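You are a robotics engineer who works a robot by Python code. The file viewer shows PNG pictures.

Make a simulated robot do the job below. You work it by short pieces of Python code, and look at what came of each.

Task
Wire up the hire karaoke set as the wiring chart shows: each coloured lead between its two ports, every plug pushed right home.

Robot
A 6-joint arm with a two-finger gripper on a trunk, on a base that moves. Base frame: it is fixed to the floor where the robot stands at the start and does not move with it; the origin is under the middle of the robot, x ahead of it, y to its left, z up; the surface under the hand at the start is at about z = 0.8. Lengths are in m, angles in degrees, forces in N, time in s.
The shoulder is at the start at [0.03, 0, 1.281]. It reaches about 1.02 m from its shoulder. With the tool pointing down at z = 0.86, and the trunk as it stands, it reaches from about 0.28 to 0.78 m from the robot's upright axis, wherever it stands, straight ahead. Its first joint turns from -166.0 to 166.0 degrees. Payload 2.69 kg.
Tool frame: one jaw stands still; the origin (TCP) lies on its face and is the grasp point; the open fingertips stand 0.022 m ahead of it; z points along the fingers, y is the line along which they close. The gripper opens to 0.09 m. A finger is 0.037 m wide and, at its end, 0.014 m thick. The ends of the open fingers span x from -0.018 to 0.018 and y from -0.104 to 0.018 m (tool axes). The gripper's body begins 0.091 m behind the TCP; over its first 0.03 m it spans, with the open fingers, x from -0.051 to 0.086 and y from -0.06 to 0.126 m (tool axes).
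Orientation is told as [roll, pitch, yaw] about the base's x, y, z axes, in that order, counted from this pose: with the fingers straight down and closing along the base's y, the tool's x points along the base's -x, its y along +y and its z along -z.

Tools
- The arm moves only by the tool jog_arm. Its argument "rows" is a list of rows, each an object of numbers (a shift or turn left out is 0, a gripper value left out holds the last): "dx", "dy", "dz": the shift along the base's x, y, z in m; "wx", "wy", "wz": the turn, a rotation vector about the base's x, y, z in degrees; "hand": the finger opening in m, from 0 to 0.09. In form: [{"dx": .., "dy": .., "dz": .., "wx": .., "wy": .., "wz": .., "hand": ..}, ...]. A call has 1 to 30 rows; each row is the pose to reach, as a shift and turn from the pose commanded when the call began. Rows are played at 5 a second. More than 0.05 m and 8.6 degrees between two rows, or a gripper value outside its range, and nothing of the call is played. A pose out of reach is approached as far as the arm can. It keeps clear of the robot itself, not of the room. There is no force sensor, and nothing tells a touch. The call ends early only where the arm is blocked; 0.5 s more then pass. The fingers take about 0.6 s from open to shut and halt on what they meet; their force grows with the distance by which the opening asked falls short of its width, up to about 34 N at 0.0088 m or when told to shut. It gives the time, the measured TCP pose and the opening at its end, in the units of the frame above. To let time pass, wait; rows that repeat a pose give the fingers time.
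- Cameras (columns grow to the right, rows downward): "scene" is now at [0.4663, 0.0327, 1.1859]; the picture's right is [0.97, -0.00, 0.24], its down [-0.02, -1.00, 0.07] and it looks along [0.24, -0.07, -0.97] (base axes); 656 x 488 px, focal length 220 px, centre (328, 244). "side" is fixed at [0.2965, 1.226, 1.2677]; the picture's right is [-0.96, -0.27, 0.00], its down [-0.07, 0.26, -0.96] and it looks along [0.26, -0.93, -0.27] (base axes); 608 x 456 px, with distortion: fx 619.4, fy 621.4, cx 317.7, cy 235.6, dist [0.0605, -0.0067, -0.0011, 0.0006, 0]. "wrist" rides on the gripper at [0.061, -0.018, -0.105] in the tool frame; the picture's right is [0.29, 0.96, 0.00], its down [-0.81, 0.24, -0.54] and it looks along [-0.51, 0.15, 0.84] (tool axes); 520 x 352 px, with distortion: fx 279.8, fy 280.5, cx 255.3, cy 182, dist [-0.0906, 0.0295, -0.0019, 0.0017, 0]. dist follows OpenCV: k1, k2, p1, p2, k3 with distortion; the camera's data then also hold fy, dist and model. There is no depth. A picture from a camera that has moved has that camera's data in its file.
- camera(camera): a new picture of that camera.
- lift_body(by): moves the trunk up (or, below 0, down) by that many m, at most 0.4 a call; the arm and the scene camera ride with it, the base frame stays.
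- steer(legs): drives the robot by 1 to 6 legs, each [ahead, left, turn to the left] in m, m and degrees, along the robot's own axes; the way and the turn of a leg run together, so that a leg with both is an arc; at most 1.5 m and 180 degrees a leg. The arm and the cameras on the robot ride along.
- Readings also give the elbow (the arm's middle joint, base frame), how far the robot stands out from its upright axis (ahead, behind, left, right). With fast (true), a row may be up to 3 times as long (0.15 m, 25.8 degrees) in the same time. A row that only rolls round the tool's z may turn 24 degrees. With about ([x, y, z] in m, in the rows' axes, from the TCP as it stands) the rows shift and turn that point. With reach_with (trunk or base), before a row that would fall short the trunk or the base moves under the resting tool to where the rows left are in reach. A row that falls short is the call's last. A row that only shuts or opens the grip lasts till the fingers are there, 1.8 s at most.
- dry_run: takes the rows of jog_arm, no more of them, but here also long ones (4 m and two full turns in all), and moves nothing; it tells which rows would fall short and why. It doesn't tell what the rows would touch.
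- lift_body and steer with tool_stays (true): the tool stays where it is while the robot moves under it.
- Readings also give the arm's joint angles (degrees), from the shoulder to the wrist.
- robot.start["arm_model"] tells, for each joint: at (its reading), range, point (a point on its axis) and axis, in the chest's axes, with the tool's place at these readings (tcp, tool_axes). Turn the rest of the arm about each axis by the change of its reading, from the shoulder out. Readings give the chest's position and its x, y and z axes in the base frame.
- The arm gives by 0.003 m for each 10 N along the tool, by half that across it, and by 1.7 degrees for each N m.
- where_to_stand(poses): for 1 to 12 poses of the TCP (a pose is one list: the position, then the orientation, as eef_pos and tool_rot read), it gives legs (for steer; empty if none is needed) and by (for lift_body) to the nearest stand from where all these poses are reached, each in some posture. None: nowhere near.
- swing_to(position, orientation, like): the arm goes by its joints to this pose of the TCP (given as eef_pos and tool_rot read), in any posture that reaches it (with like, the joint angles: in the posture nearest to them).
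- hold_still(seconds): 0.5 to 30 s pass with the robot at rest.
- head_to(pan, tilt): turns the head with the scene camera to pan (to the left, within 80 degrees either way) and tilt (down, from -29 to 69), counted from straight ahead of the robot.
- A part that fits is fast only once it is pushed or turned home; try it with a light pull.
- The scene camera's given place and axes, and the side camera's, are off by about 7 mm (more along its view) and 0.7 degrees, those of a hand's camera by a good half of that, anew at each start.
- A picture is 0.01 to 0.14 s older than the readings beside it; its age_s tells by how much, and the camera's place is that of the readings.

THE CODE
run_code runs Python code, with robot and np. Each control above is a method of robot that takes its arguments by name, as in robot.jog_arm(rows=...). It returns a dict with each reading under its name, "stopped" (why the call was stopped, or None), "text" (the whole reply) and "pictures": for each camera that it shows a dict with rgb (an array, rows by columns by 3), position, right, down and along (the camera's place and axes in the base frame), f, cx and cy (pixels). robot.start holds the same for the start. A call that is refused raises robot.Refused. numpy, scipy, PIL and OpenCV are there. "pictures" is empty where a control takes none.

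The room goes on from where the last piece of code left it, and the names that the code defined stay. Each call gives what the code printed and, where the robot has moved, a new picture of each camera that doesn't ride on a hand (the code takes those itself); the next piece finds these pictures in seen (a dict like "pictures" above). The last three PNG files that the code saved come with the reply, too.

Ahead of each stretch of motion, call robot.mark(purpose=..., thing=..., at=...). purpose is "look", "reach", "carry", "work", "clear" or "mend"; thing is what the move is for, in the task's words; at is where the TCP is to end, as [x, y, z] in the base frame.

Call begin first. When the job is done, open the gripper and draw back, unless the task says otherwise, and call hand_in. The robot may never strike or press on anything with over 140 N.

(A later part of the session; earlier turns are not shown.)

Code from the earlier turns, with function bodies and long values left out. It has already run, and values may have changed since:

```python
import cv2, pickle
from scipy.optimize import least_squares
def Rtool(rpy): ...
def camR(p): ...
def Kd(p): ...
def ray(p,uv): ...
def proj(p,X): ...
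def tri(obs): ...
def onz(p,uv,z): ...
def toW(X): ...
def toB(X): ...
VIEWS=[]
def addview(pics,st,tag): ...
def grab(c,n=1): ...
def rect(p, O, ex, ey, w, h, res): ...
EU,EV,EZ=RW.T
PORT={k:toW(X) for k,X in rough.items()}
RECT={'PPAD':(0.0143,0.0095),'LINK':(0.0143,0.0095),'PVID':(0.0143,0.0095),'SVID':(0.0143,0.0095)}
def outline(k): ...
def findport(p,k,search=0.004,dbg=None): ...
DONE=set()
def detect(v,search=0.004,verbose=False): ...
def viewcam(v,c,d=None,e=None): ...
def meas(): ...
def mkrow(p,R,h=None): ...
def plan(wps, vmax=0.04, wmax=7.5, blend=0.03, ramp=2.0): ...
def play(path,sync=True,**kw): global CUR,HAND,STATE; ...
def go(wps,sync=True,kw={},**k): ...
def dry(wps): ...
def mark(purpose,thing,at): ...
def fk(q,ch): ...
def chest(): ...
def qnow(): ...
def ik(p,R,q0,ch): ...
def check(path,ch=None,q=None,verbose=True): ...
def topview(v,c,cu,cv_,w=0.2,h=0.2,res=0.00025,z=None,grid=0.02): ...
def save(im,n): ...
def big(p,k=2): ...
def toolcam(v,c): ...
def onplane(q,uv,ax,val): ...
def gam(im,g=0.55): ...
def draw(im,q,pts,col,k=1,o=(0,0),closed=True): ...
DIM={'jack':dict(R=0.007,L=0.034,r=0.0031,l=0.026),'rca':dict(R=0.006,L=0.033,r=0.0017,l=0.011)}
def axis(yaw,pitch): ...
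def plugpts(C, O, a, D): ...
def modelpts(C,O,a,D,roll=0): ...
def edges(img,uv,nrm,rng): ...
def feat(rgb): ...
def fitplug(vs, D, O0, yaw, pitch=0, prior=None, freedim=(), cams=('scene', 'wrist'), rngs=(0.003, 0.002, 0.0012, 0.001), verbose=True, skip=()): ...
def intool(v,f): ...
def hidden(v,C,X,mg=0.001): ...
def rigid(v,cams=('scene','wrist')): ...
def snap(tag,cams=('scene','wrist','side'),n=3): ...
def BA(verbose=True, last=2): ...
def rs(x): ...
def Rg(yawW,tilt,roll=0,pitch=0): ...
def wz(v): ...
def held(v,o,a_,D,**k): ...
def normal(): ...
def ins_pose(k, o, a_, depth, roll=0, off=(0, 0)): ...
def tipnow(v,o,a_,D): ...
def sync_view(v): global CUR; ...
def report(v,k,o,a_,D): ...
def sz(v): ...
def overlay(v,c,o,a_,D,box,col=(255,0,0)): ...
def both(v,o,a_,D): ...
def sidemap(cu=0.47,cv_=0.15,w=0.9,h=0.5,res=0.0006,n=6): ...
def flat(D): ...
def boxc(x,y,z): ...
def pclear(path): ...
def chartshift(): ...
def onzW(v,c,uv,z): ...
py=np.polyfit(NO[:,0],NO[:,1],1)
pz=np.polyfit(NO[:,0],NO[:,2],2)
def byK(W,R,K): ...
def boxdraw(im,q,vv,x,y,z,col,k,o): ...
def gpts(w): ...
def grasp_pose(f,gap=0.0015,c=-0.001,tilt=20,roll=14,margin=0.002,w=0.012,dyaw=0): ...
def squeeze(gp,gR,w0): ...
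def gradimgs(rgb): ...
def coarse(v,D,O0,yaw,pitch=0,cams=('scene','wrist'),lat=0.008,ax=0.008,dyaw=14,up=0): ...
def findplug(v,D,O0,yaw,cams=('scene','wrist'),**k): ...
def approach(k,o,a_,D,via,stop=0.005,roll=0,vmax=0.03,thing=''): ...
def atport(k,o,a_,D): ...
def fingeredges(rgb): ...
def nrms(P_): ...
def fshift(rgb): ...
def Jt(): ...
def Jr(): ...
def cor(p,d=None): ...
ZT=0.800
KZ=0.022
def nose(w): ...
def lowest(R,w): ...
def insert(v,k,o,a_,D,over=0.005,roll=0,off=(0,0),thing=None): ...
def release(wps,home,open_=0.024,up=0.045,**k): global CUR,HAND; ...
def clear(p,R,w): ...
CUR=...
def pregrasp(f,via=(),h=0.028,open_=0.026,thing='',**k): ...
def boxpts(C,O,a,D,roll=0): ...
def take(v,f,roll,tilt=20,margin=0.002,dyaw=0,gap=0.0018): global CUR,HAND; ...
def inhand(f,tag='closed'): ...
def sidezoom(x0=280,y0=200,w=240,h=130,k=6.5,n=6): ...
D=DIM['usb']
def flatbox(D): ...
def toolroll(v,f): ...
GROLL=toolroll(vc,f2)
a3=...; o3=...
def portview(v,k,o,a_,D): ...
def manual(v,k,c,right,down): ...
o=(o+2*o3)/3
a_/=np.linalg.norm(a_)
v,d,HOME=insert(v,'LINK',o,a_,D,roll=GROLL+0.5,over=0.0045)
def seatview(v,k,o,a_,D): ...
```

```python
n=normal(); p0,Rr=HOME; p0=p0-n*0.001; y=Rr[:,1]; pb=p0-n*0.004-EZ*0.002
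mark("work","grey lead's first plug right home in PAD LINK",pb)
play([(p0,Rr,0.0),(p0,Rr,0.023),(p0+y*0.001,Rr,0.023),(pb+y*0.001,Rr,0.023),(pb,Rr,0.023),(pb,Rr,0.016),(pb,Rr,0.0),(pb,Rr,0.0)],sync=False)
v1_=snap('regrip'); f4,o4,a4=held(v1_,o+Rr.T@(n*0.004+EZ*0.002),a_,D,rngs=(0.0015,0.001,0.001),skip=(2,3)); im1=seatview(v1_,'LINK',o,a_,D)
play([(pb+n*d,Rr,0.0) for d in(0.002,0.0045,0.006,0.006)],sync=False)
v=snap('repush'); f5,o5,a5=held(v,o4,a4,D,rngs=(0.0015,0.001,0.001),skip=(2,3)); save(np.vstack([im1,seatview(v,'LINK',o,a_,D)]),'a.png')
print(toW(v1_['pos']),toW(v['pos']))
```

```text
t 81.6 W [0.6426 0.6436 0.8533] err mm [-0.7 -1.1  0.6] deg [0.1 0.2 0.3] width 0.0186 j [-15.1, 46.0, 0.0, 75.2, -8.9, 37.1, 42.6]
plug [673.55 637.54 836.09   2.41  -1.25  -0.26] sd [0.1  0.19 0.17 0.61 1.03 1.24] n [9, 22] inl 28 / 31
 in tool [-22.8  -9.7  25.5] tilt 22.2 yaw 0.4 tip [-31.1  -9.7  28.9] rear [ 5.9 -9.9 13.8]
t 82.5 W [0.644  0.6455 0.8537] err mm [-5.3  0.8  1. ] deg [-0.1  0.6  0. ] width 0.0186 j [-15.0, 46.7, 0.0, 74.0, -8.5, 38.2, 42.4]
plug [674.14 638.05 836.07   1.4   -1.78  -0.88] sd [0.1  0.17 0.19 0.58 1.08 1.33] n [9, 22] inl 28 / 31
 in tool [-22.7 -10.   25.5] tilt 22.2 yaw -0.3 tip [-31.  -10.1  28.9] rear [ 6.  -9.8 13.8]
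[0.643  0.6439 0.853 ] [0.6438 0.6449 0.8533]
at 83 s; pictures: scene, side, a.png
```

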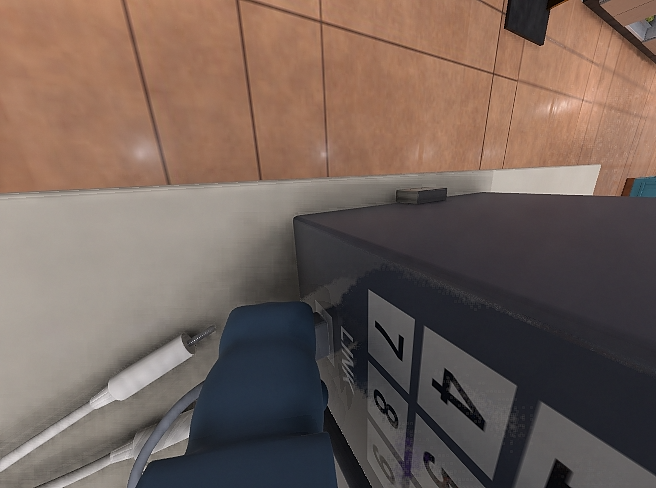

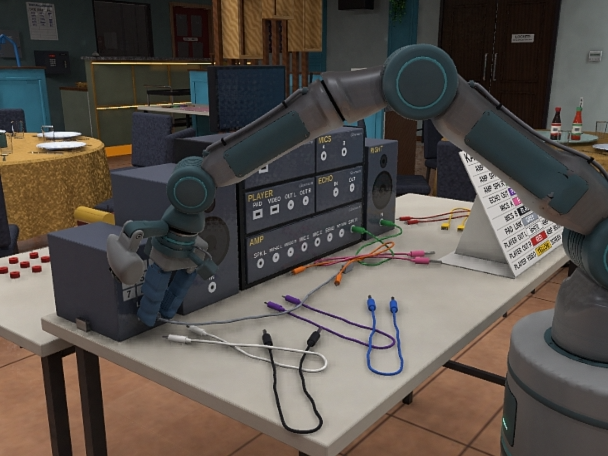

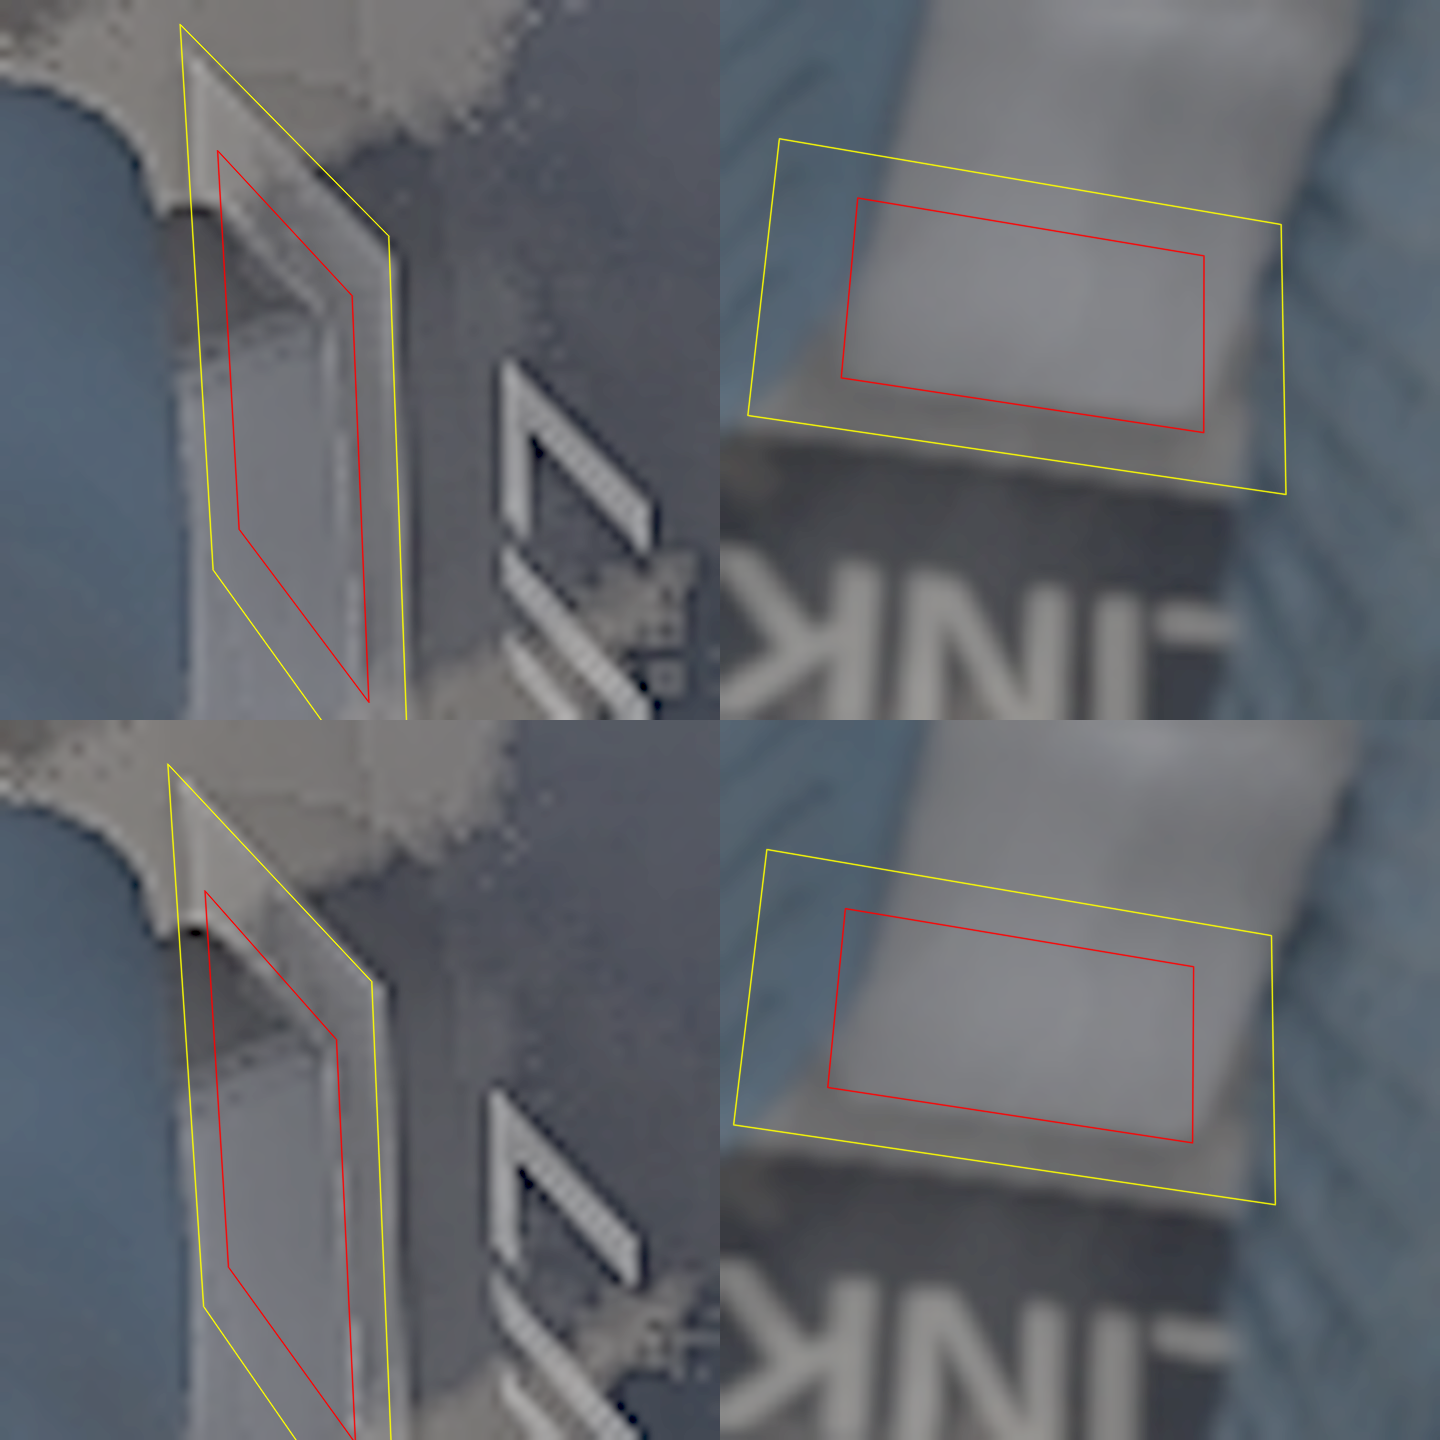

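```python
DONE.add('LINK'); HOME=(pb+n*0.0007,Rr)
im,vv=sidemap(cu=0.47,cv_=0.15,w=0.7,h=0.45,res=0.00045,n=10); save(im,'a.png')
save(sidezoom(280,225,170,75,9,12),'b.png')
```

```text
at 83 s; pictures: a.png, b.png
```

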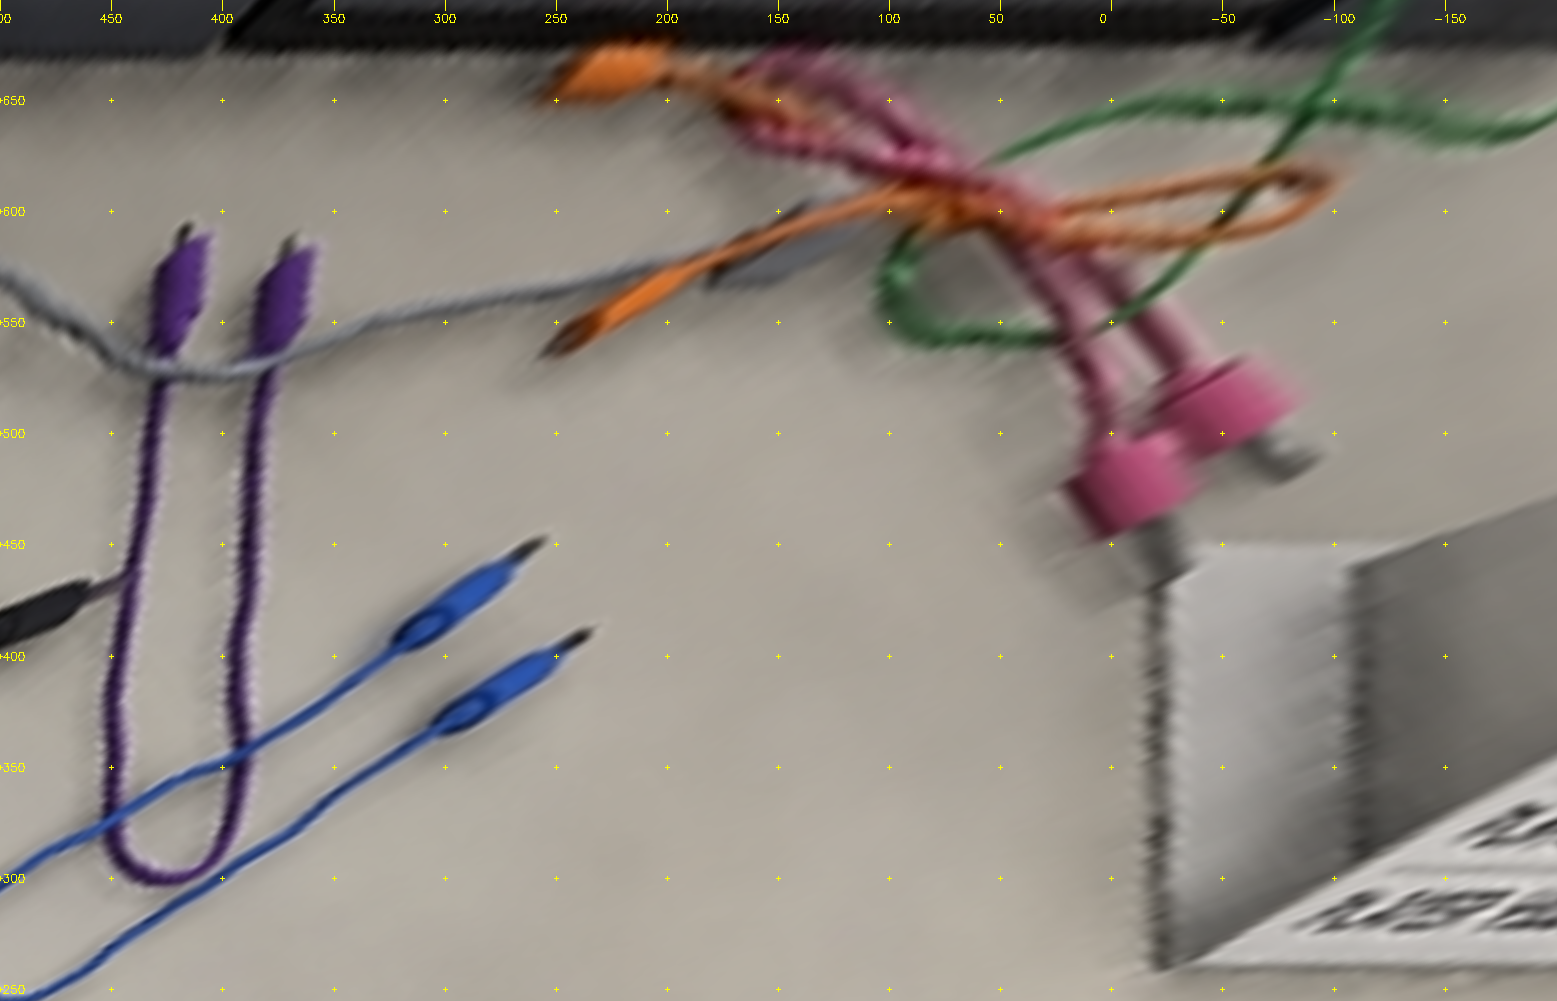

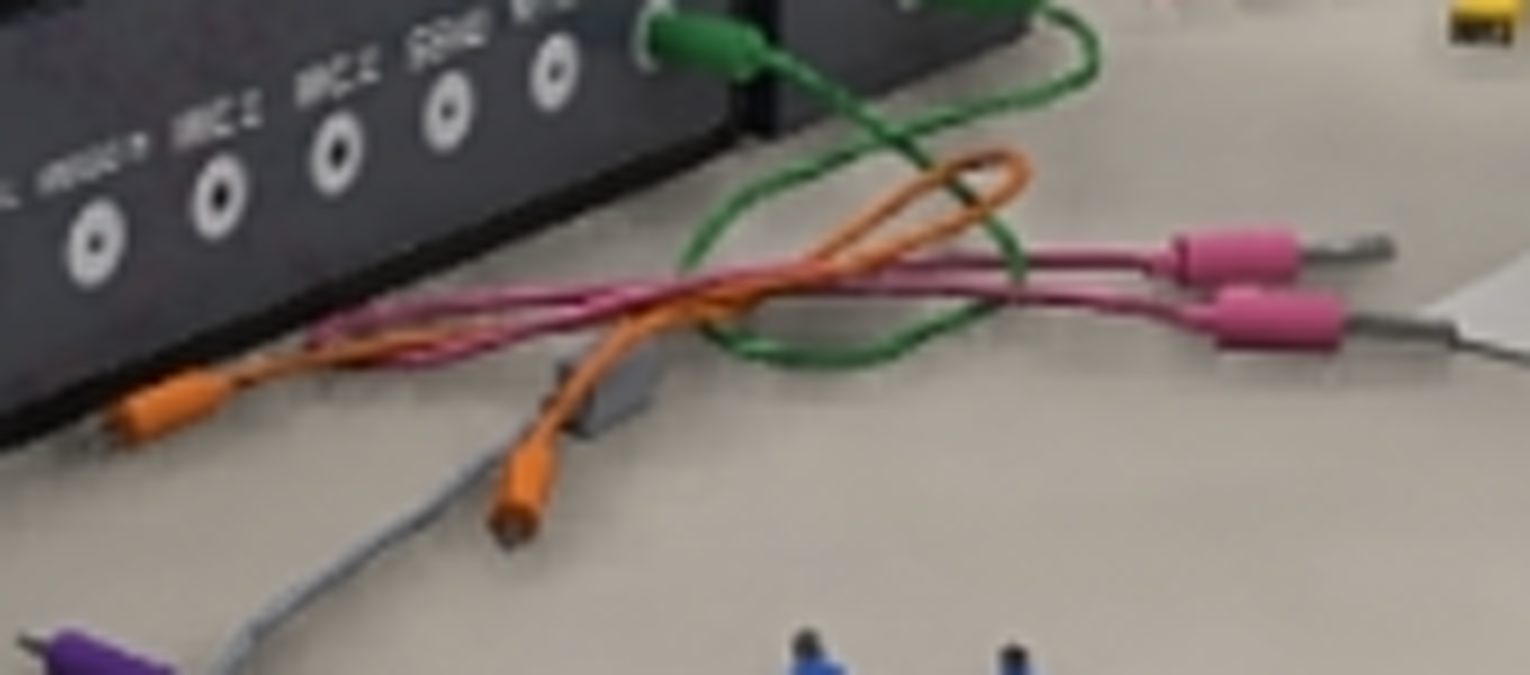

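```python
path=release([(toB([0.57,0.55,0.94]),Rg(10,18,3)),(toB([0.52,0.15,1.01]),Rg(60,10,0),0.024)],HOME,open_=0.027,blend=0.025); ok,_=check(path); c=pclear(path[3:])
mark("clear","grey lead's first plug",path[5][0])
if ok and c.min()>2:
    play(path[:7],sync=False) if False else None
    play(path); v=snap('midhover'); detect(v,0.003); BA(False)
    save(topview(v,'scene',0.56,0.09,0.42,0.27,0.00026),'a.png')
```

```text
OK rows 20 err 0.0000 min [-16.  12.  74.  -9.  37. -77.] max [ 34.  47. 107.  12.  62.  43.] step [ 4.  5.  5.  3.  3. 11.]
  clear of panel, chart (mm) [13 70] at rows [ 0 16] of 17
t 88.1 W [0.5196 0.1515 1.0101] err mm [-0.4  1.5  0.1] deg [ 0.3  0.3 -0. ] width 0.0241 j [33.4, 12.2, 0.0, 103.1, 11.0, 62.1, -76.7]
at 88 s; pictures: scene, side, a.png
```

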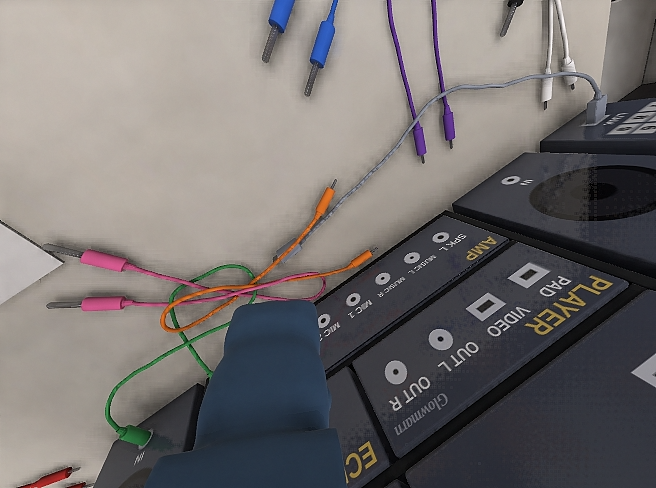

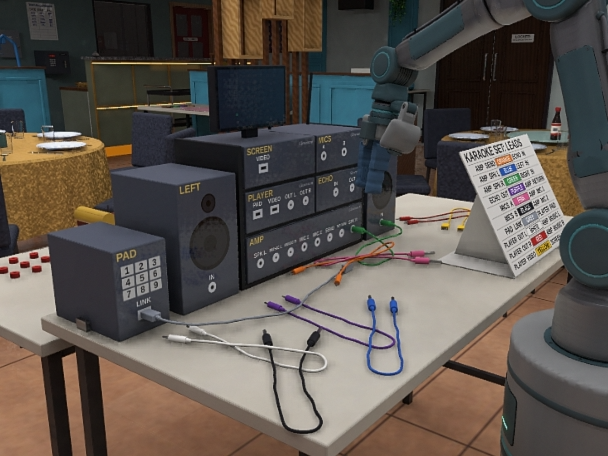

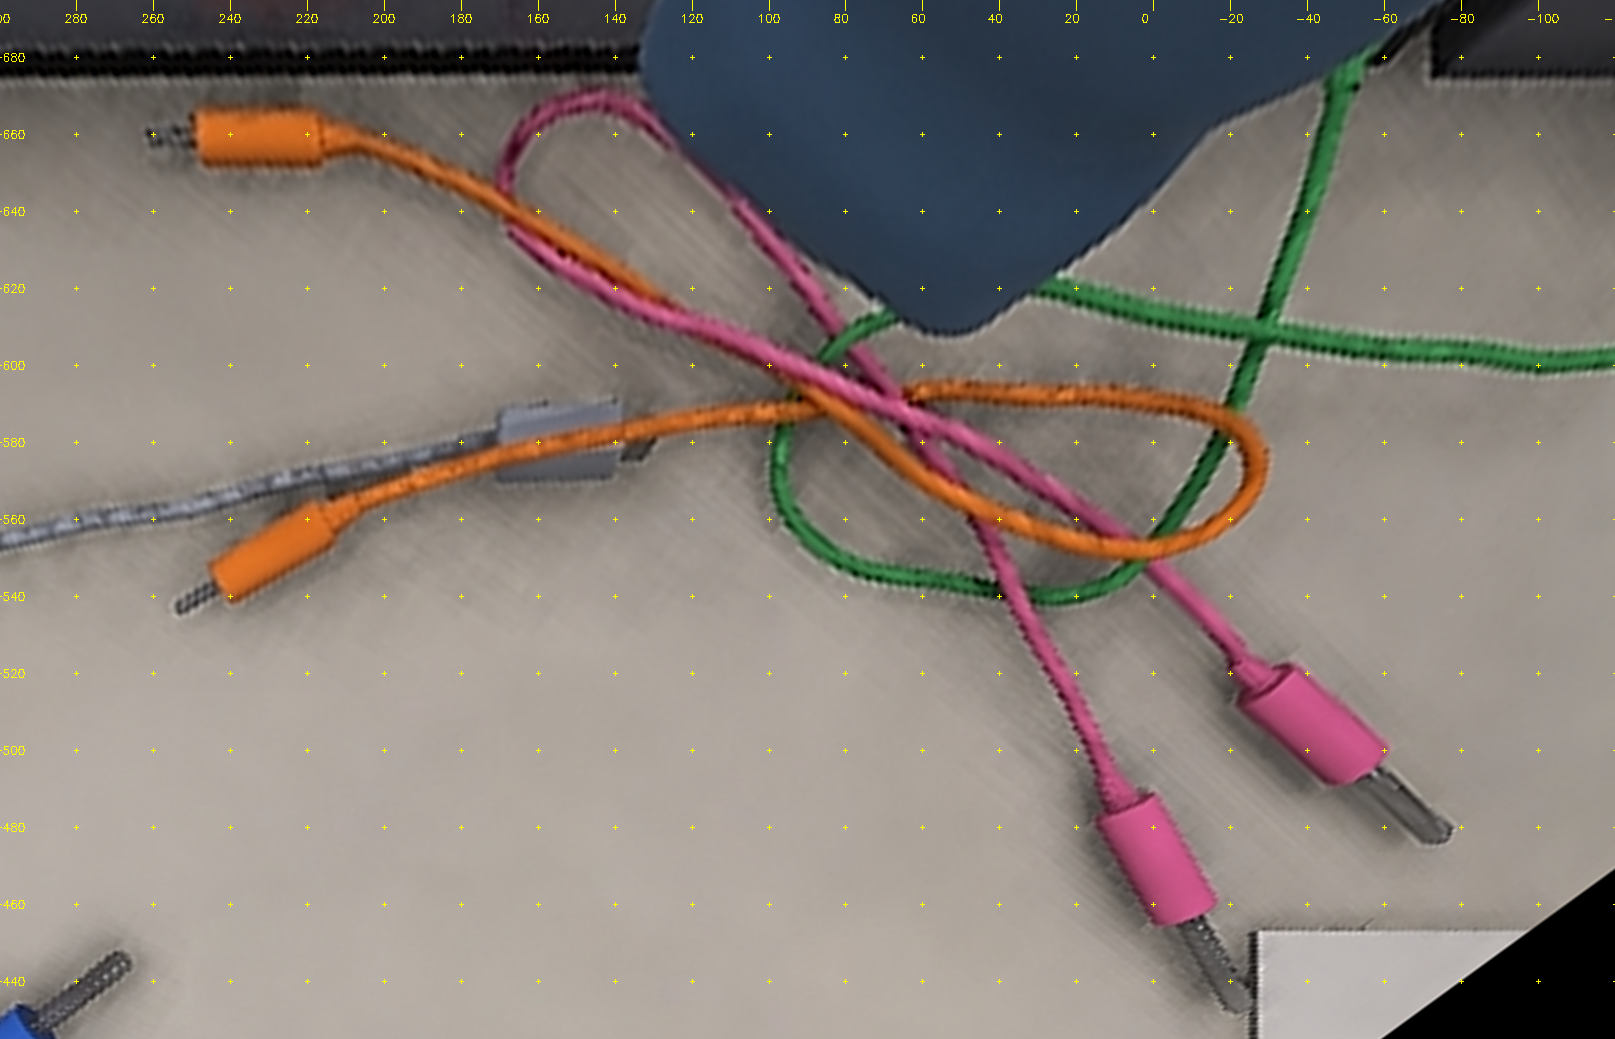

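```python
def nose(w):
    z=np.polyval(pz,min(w,0.032)*1e3)-2.5-max(0,w*1e3-32)**2/180
    return np.polyval(py,w*1e3)*1e-3-0.0014,z*1e-3
def gpts(w):
    yn,zn=nose(w); yo=lambda z:(yn*(z+0.085)-0.045*(zn-z))/(zn+0.085)-0.0135
    return np.r_[boxc([-.017,.017],[.001,.016],[KZ]),boxc([-.019,.019],[.001,.035],[-.03,-.09]),boxc([-.0128,.0128],[yn-.0097],[zn]),boxc([-.0225,.0225],[yn],[zn]),boxc([-.015,.015],[yo(-.012)],[-.012]),boxc([-.016,.016],[yo(-.05)],[-.05]),
        boxc([-.022,.03],[-.06,.04],[-.091,-.125]),boxc([-.042,.03],[-.02,.03],[-.088,-.125]),boxc([-.05,.03],[.05,.126],[-.075,-.14]),boxc([.05,.086],[-.04,.005],[-.095,-.135]),
        np.array([[.047*np.cos(t),.047*np.sin(t),z] for t in np.arange(12)*np.pi/6 for z in(-.17,-.24,-.28)])]
def bynose(u,v_,h,R,w):
    yn,zn=nose(w); return toB([u,v_,ZT+0.0097+h])-R@np.array([0.0128,yn,zn])
D=DIM['rca']; fOA=findplug(v,D,[0.659,0.249],90,cams=('scene',),lat=0.004,ax=0.004,dyaw=6); fOB=findplug(v,D,[0.543,0.242],120,cams=('scene',),lat=0.004,ax=0.004,dyaw=6)
w1=0.052; R1=Rg(88,25,4); print((np.array(lowest(R1,w1))*1e3).round(1))
pA=bynose(0.664,0.187,0.0,R1,w1); print(toW(pA),clear(pA,R1,w1))
path=plan([(pA+EZ*0.07-EU*0.03,R1,w1),(pA+EZ*0.035-EU*0.006,R1),(pA+EZ*0.02-EU*0.003,R1)],vmax=0.03,blend=0.015); ok,_=check(path); c=pclear(path)
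mark("mend","orange lead's first plug: draw it out from the amp",pA)
if ok and c.min()>2:
    play(path+[path[-1]]); v=snap('oA0'); detect(v,0.003); BA(False)
    save(np.hstack([topview(v,c,0.63,0.2,0.16,0.16,0.0002,z=0.804) for c in('scene','wrist')]),'a.png'); save(sidezoom(270,130,130,160,7),'b.png')
```

```text
plug [659.66 247.96 805.98  89.79   0.38   0.  ] sd [0.28 0.2  0.3  0.74 0.67 0.01] n [46] inl 40 / 46
plug [543.4  243.05 805.95 120.42  -0.15   0.  ] sd [0.15 0.15 0.3  0.44 0.68 0.01] n [46] inl 46 / 46
[-26.9 -26.5]
[0.6011 0.1976 0.8265] (1, 121)
OK rows 9 err 0.0000 min [  33.   12.   92.   11.   61. -114.] max [ 34.  39. 103.  28.  63. -77.] step [0. 4. 2. 4. 1. 8.]
  clear of panel, chart (mm) [ 4 72] at rows [8 0] of 9
t 90.3 W [0.5975 0.1957 0.8464] err mm [-0.6 -1.9 -0.1] deg [ 0.1 -0.  -0. ] width 0.0516 j [33.1, 38.0, 0.0, 92.8, 27.9, 60.4, -114.9]
at 90 s; pictures: scene, side, a.png, b.png
```

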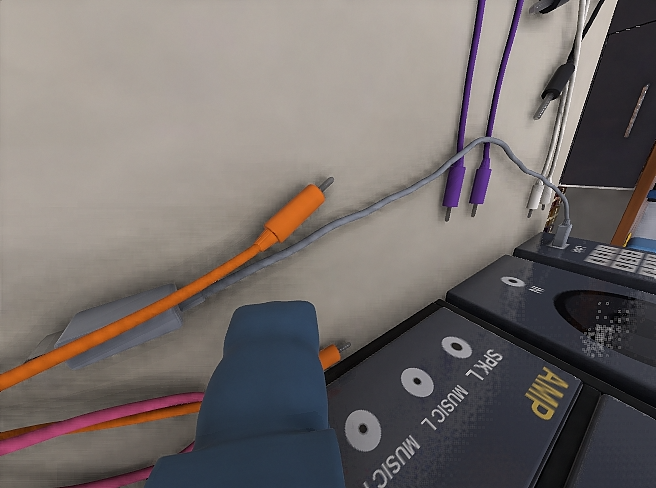

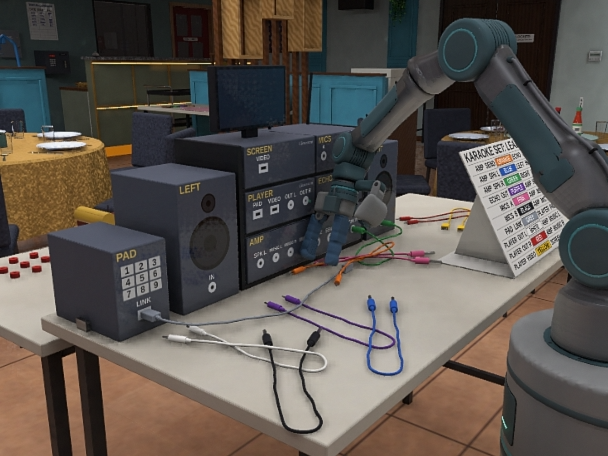

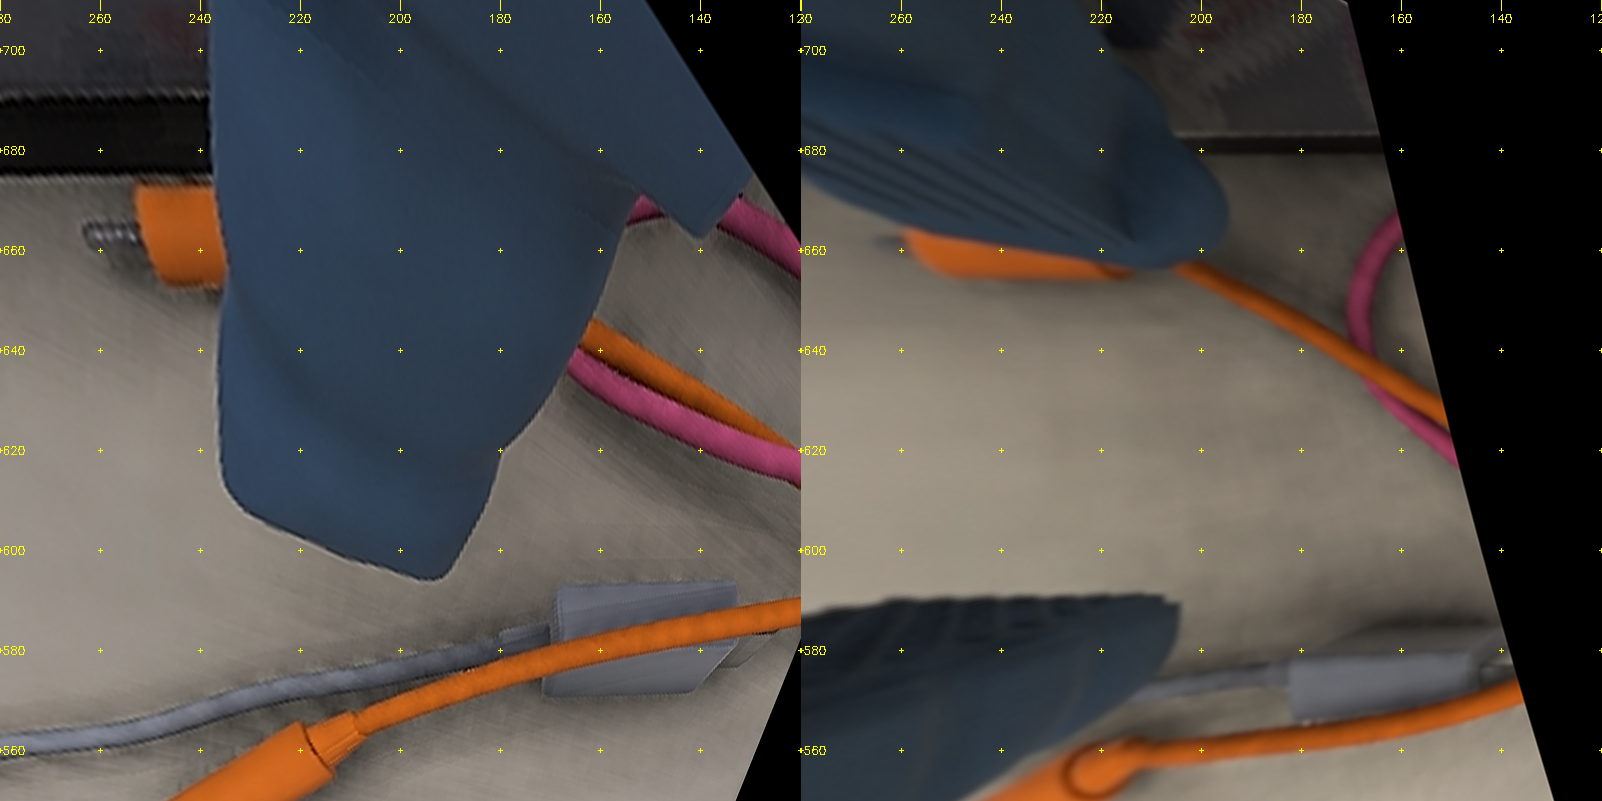

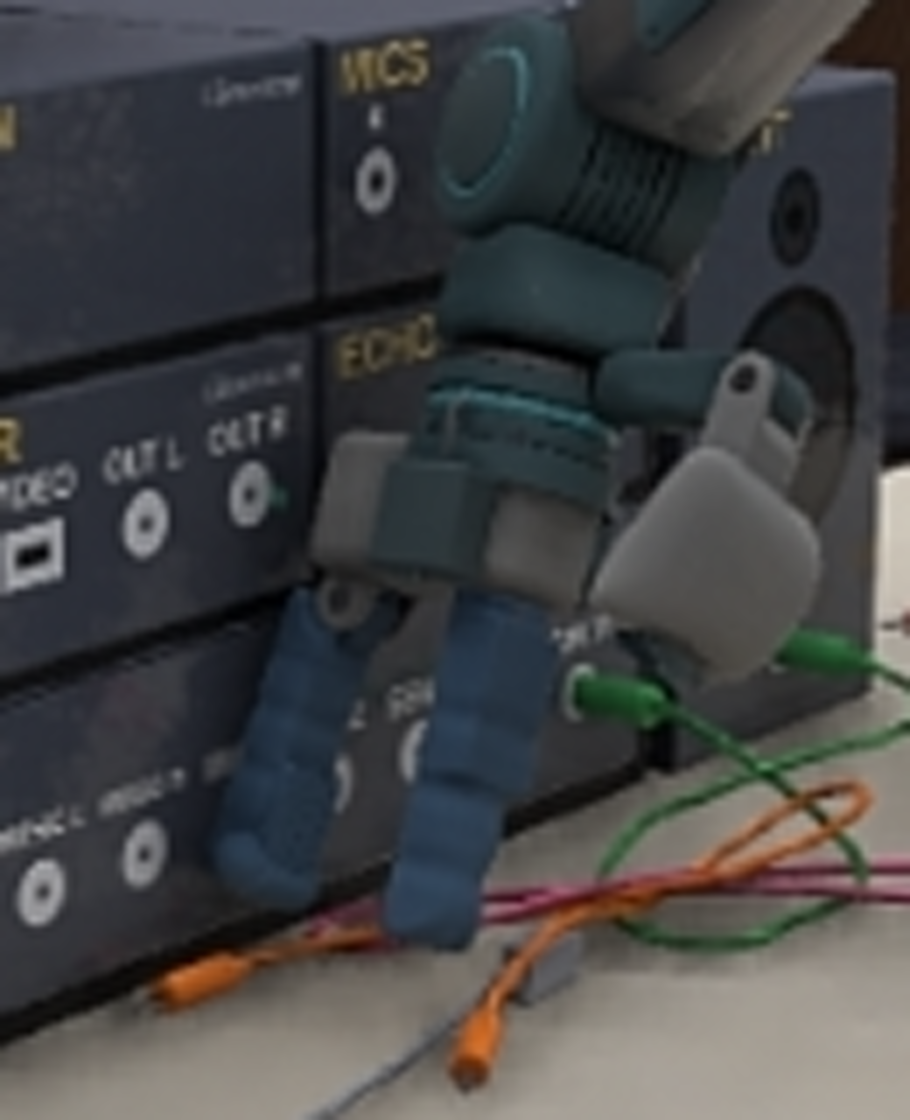

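```python
def fitnose(vv):
    q=toolcam(vv,'wrist'); img=feat(vv['pics']['wrist']['rgb']); x=np.array(nose(vv['width']))*1e3
    def pts(x):
        c=np.array([12.8,x[0],x[1]])*1e-3; d=c-q['position']; d/=np.linalg.norm(d); e1=np.array([0,1.,0]); e1-=d*(e1@d); e1/=np.linalg.norm(e1); e2=np.cross(e1,d); e2*=np.sign(e2[0])
        th=np.radians(np.linspace(35,135,15)); E=np.outer(np.cos(th),e1)+np.outer(np.sin(th),e2); return proj(q,c+0.00975*E),proj(q,c)[0]
    for rg in(6,4,3,2):
        uv,c0=pts(x); nr=(uv-c0)/np.linalg.norm(uv-c0,axis=1,keepdims=True); off,st=edges(img,uv,nr,rg); t=uv+nr*off[:,None]
        sol=least_squares(lambda x:((pts(x)[0]-t)*nr).sum(1),x,loss='soft_l1',f_scale=0.5); x=sol.x
    print(vv['width'],x.round(1),(np.array(nose(vv['width']))*1e3).round(1),np.abs(sol.fun).mean().round(2)); return x
x=fitnose(v)
for vv in VIEWS:
    if vv['tag'] in('g1hover','g1lift','midhover','pull1'): fitnose(vv)
print('nose W',toW(v['pos']+v['R']@np.r_[12.8,x]*1e-3))
q=toolcam(v,'wrist'); im=np.ascontiguousarray(gam(rect(q,[0.014,-0.05,-0.02],np.array([0,1.,0]),np.array([0,0,-1.]),0.1,0.11,0.00015),0.5)); H,W=im.shape[:2]
for yy in np.arange(-0.1,0.001,0.01):
    for zz in np.arange(-0.07,0.031,0.01): cv2.drawMarker(im,(int(W//2+(yy+0.05)/0.00015),int(H//2-(zz+0.02)/0.00015)),(255,255,0) if abs(zz)>1e-6 else (255,0,0),0,5,1)
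    cv2.putText(im,'%d'%round(yy*1e3),(int(W//2+(yy+0.05)/0.00015)-12,H-5),0,0.4,(255,255,0))
im2=sidezoom(290,185,70,90,10,12).copy(); qd=viewcam(v,'side')
for p_ in proj(qd,gpts(v['width'])@v['R'].T+v['pos']): cv2.circle(im2,tuple(((p_-[290,185]+.5)*10).astype(int)),3,(255,255,0),-1)
save(im,'a.png'); save(im2,'b.png')
```

```text
0.0516 [-61.9   9. ] [-63.8   7.7] 0.14
0.0337 [-44.4   9.9] [-45.2   9.9] 0.09
0.01 [-21.1   6.1] [-20.6   6.2] 0.13
0.018 [-29.   8.] [-28.9   8.4] 0.12
0.0241 [-35.2   9.2] [-35.2   9.5] 0.1
nose W [0.6583 0.1862 0.8287]
at 90 s; pictures: a.png, b.png
```

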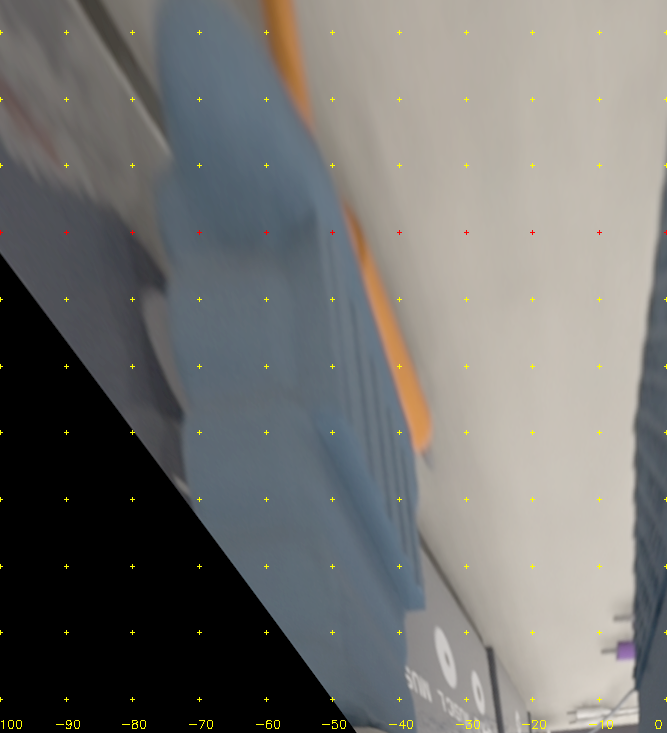

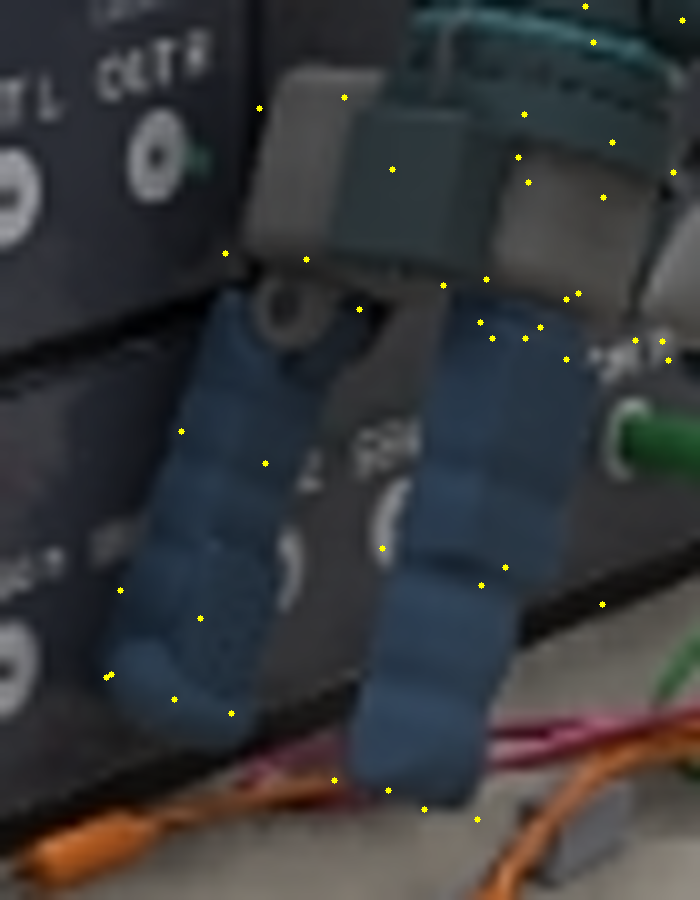

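```python
NW=np.array([0,10,18,24.1,33.7,51.6,90.]); NY=np.array([-8.8,-21.1,-29,-35.2,-44.4,-61.9,-99]); NZ=np.array([1.9,6.1,8.1,9.2,9.9,9.0,-3])
def nose(w): return np.interp(w*1e3,NW,NY)*1e-3,np.interp(w*1e3,NW,NZ)*1e-3
sync_view(v); w1=v['width']; HAND=w1
pA=bynose(0.6602,0.1845,0.0,R1,w1); path=plan([(pA,R1)],vmax=0.01)+[(pA,R1,w1)]
for u_,w_,ro in[(0.657,0.047,4.3),(0.651,0.041,4.6),(0.644,0.035,5),(0.637,0.029,5.8),(0.630,0.023,7),(0.625,0.019,8),(0.625,0.019,8)]:
    R_=Rg(88,25,ro); path.append((bynose(u_,0.1845,-0.0005,R_,w_),R_,w_))
ok,_=check(path); c=pclear(path)
if ok and c.min()>=0:
    play(path,sync=False); v=snap('oA1')
    save(np.hstack([topview(v,c,0.63,0.2,0.16,0.16,0.0002,z=0.805) for c in('scene','wrist')]),'a.png')
```

```text
OK rows 12 err 0.0000 min [  33.   38.   89.   26.   59. -116.] max [  33.   42.   93.   28.   63. -113.] step [0. 1. 1. 1. 1. 1.]
  clear of panel, chart (mm) [  3 109] at rows [10  0] of 12
t 92.8 W [0.5981 0.1952 0.826 ] err mm [ 0.7  1.6 -0.2] deg [-0.1 -0.1 -0. ] width 0.0189 j [32.9, 41.4, 0.0, 90.1, 26.3, 63.0, -112.6]
at 93 s; pictures: scene, side, a.png
```

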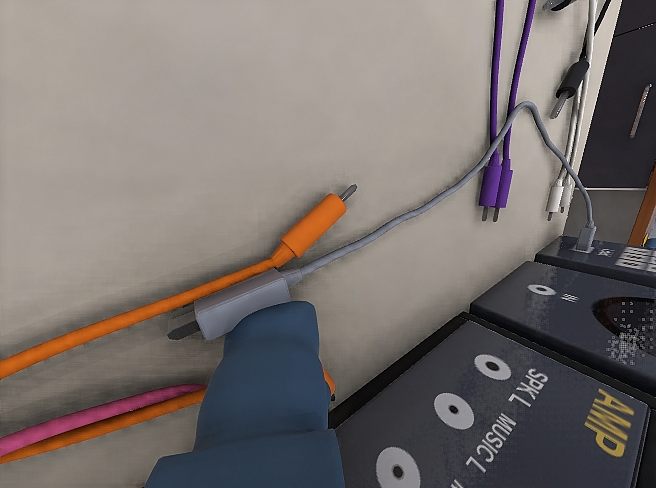

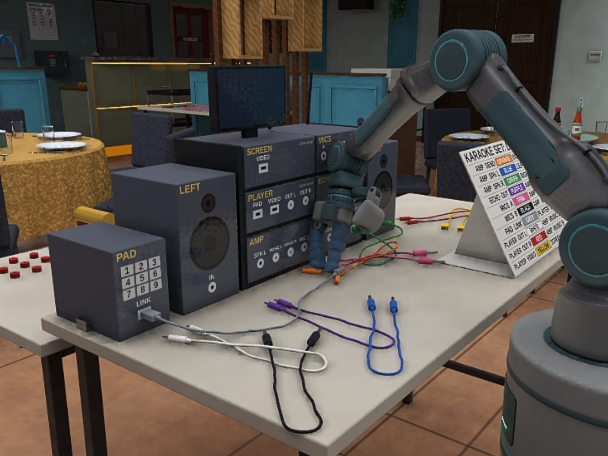

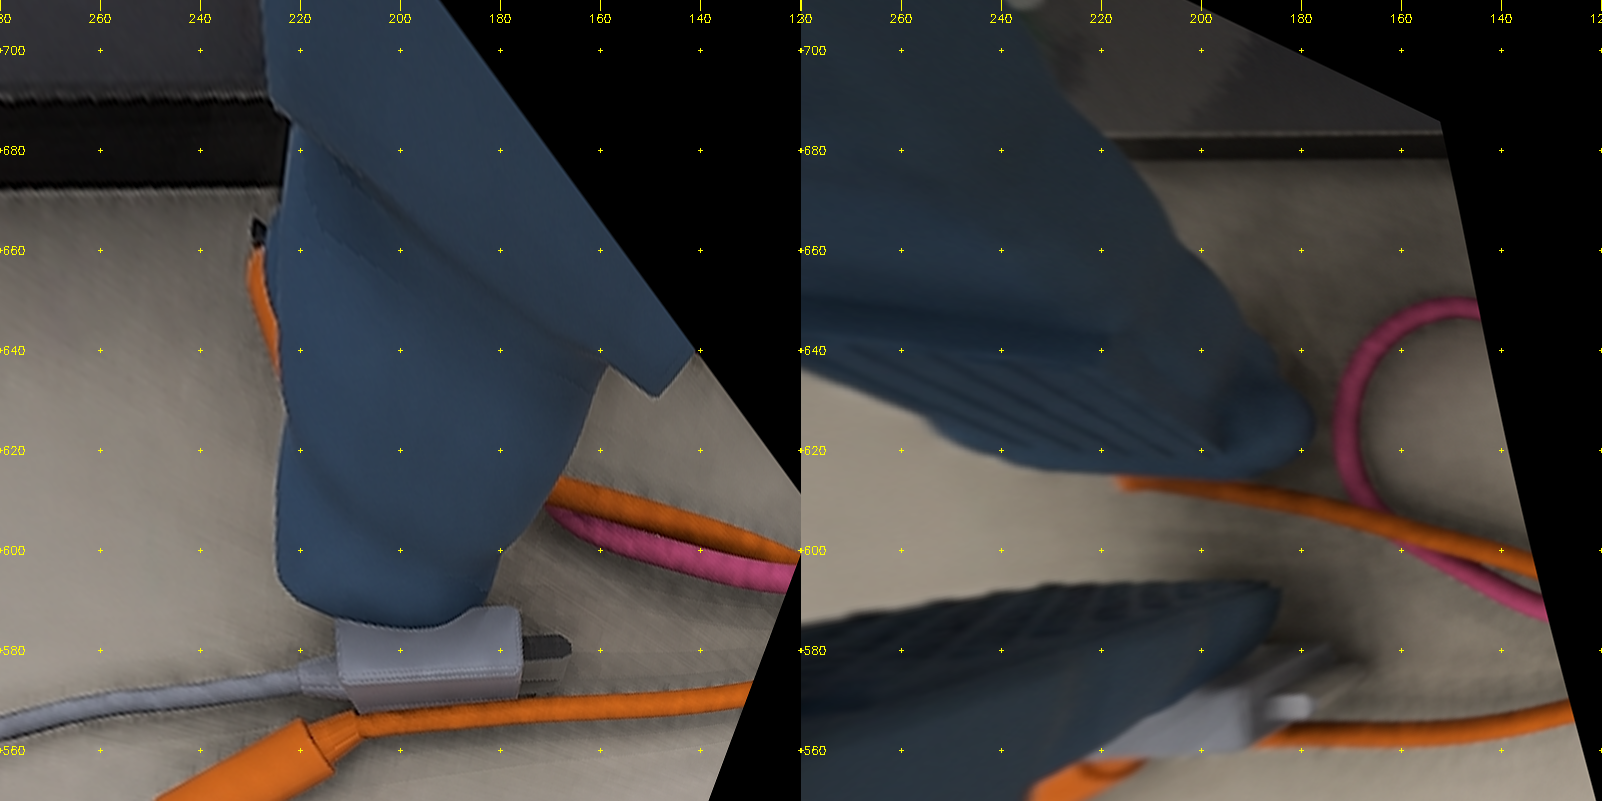

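```python
D=DIM['rca']; fg_=dict(O=np.array([0.650,0.224,0.806]),yaw=20,D=D)
gp,gR=grasp_pose(fg_,roll=17,w=0.02,gap=0.002); print(toW(gp),clear(gp,gR,0.02))
path=plan([(CUR[0]+EZ*0.035-EU*0.004,Rg(85,25,6)),(gp+EZ*0.055-EU*0.022,Rg(45,20,8),0.023),(gp+EZ*0.045-EU*0.015-EV*0.008,gR)],vmax=0.025,blend=0.015); ok,_=check(path); c=pclear(path)
mark("reach","orange lead's first plug",gp)
if ok and c.min()>2:
    play(path+[path[-1]]); v=snap('oApre'); detect(v,0.003); BA(False)
    save(np.hstack([topview(v,c,0.62,0.21,0.16,0.16,0.0002,z=0.806) for c in('scene','wrist')]),'a.png')
```

```text
[0.6257 0.2155 0.8296] (19, 108)
OK rows 12 err 0.0000 min [  30.   29.   90.   26.   43. -113.] max [ 33.  41. 103.  37.  63. -53.] step [1. 3. 2. 2. 3. 8.]
  clear of panel, chart (mm) [  6 100] at rows [0 9] of 12
t 95.9 W [0.6108 0.2083 0.8763] err mm [0.1 0.8 1.7] deg [0.1 0.3 0. ] width 0.0227 j [31.7, 29.5, 0.0, 103.2, 36.4, 43.5, -53.0]
at 96 s; pictures: scene, side, a.png
```

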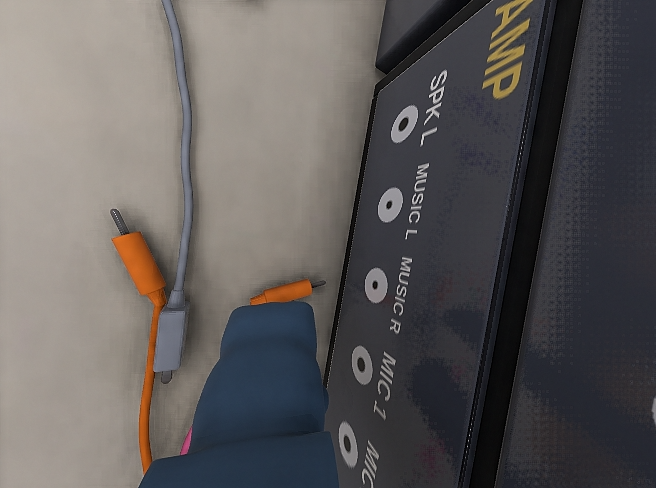

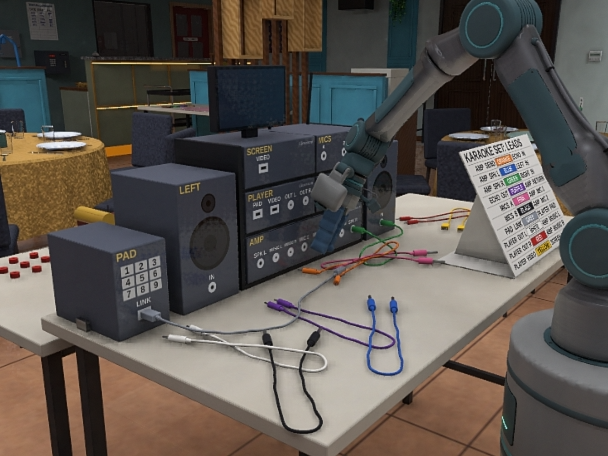

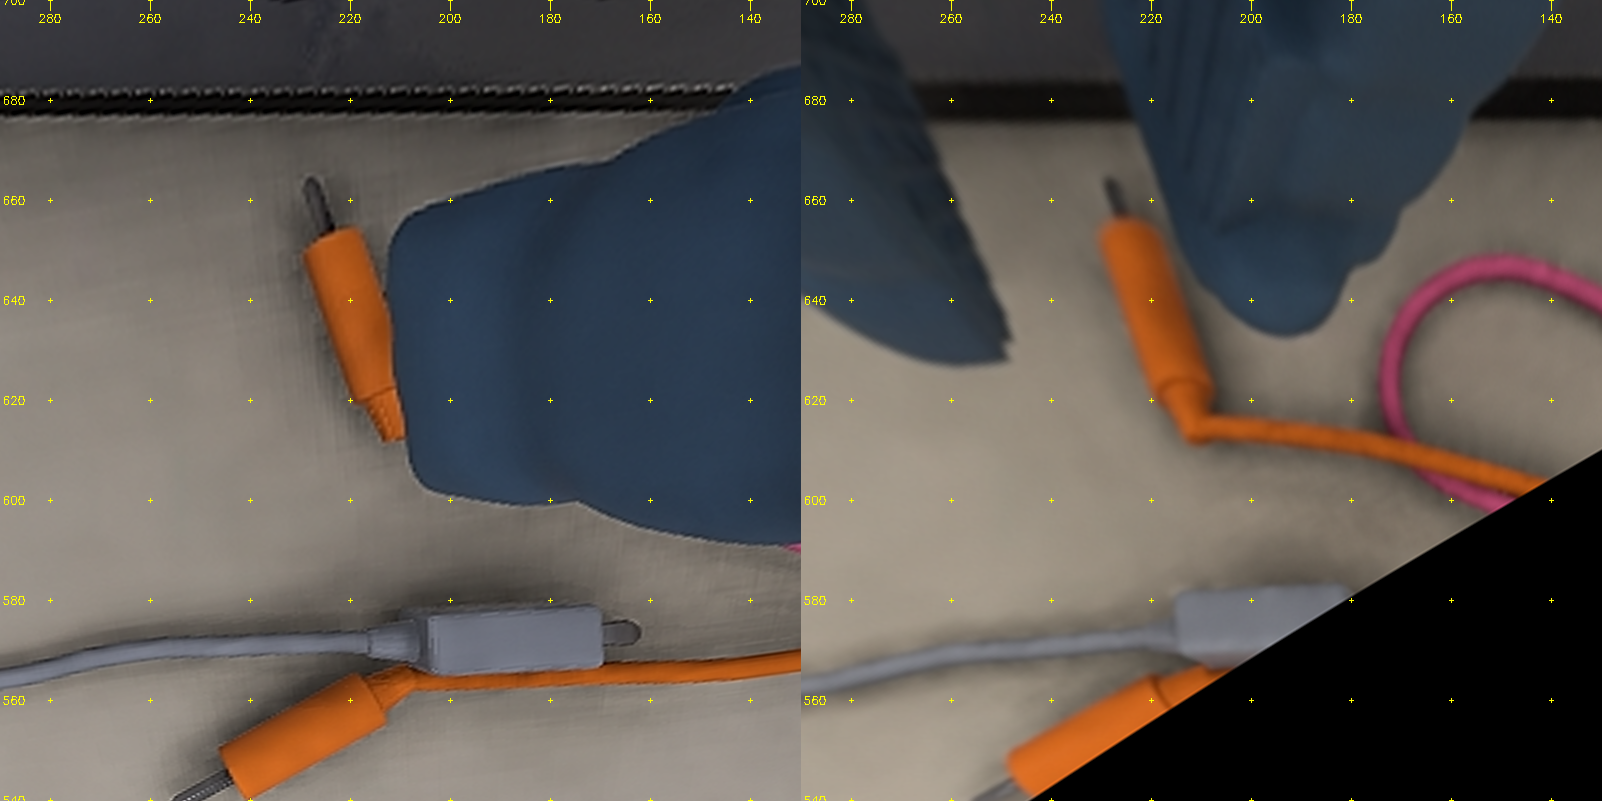

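```python
import inspect
D=DIM['rca']
f=findplug(v,D,[0.652,0.224],17)
save(np.hstack([f['im'],wz(v)]),'a.png')
save(np.hstack([topview(v,'scene',0.61,0.2,0.16,0.16,0.0002),topview(v,'wrist',0.61,0.2,0.16,0.16,0.0002)]),'b.png')
im,vv=sidemap(); save(im,'c.png')
```

```text
plug [651.17 223.8  805.77  19.22   0.05   0.  ] sd [0.09 0.05 0.1  0.17 0.35 0.01] n [45, 46] inl 70 / 91
at 96 s; pictures: a.png, b.png, c.png
```

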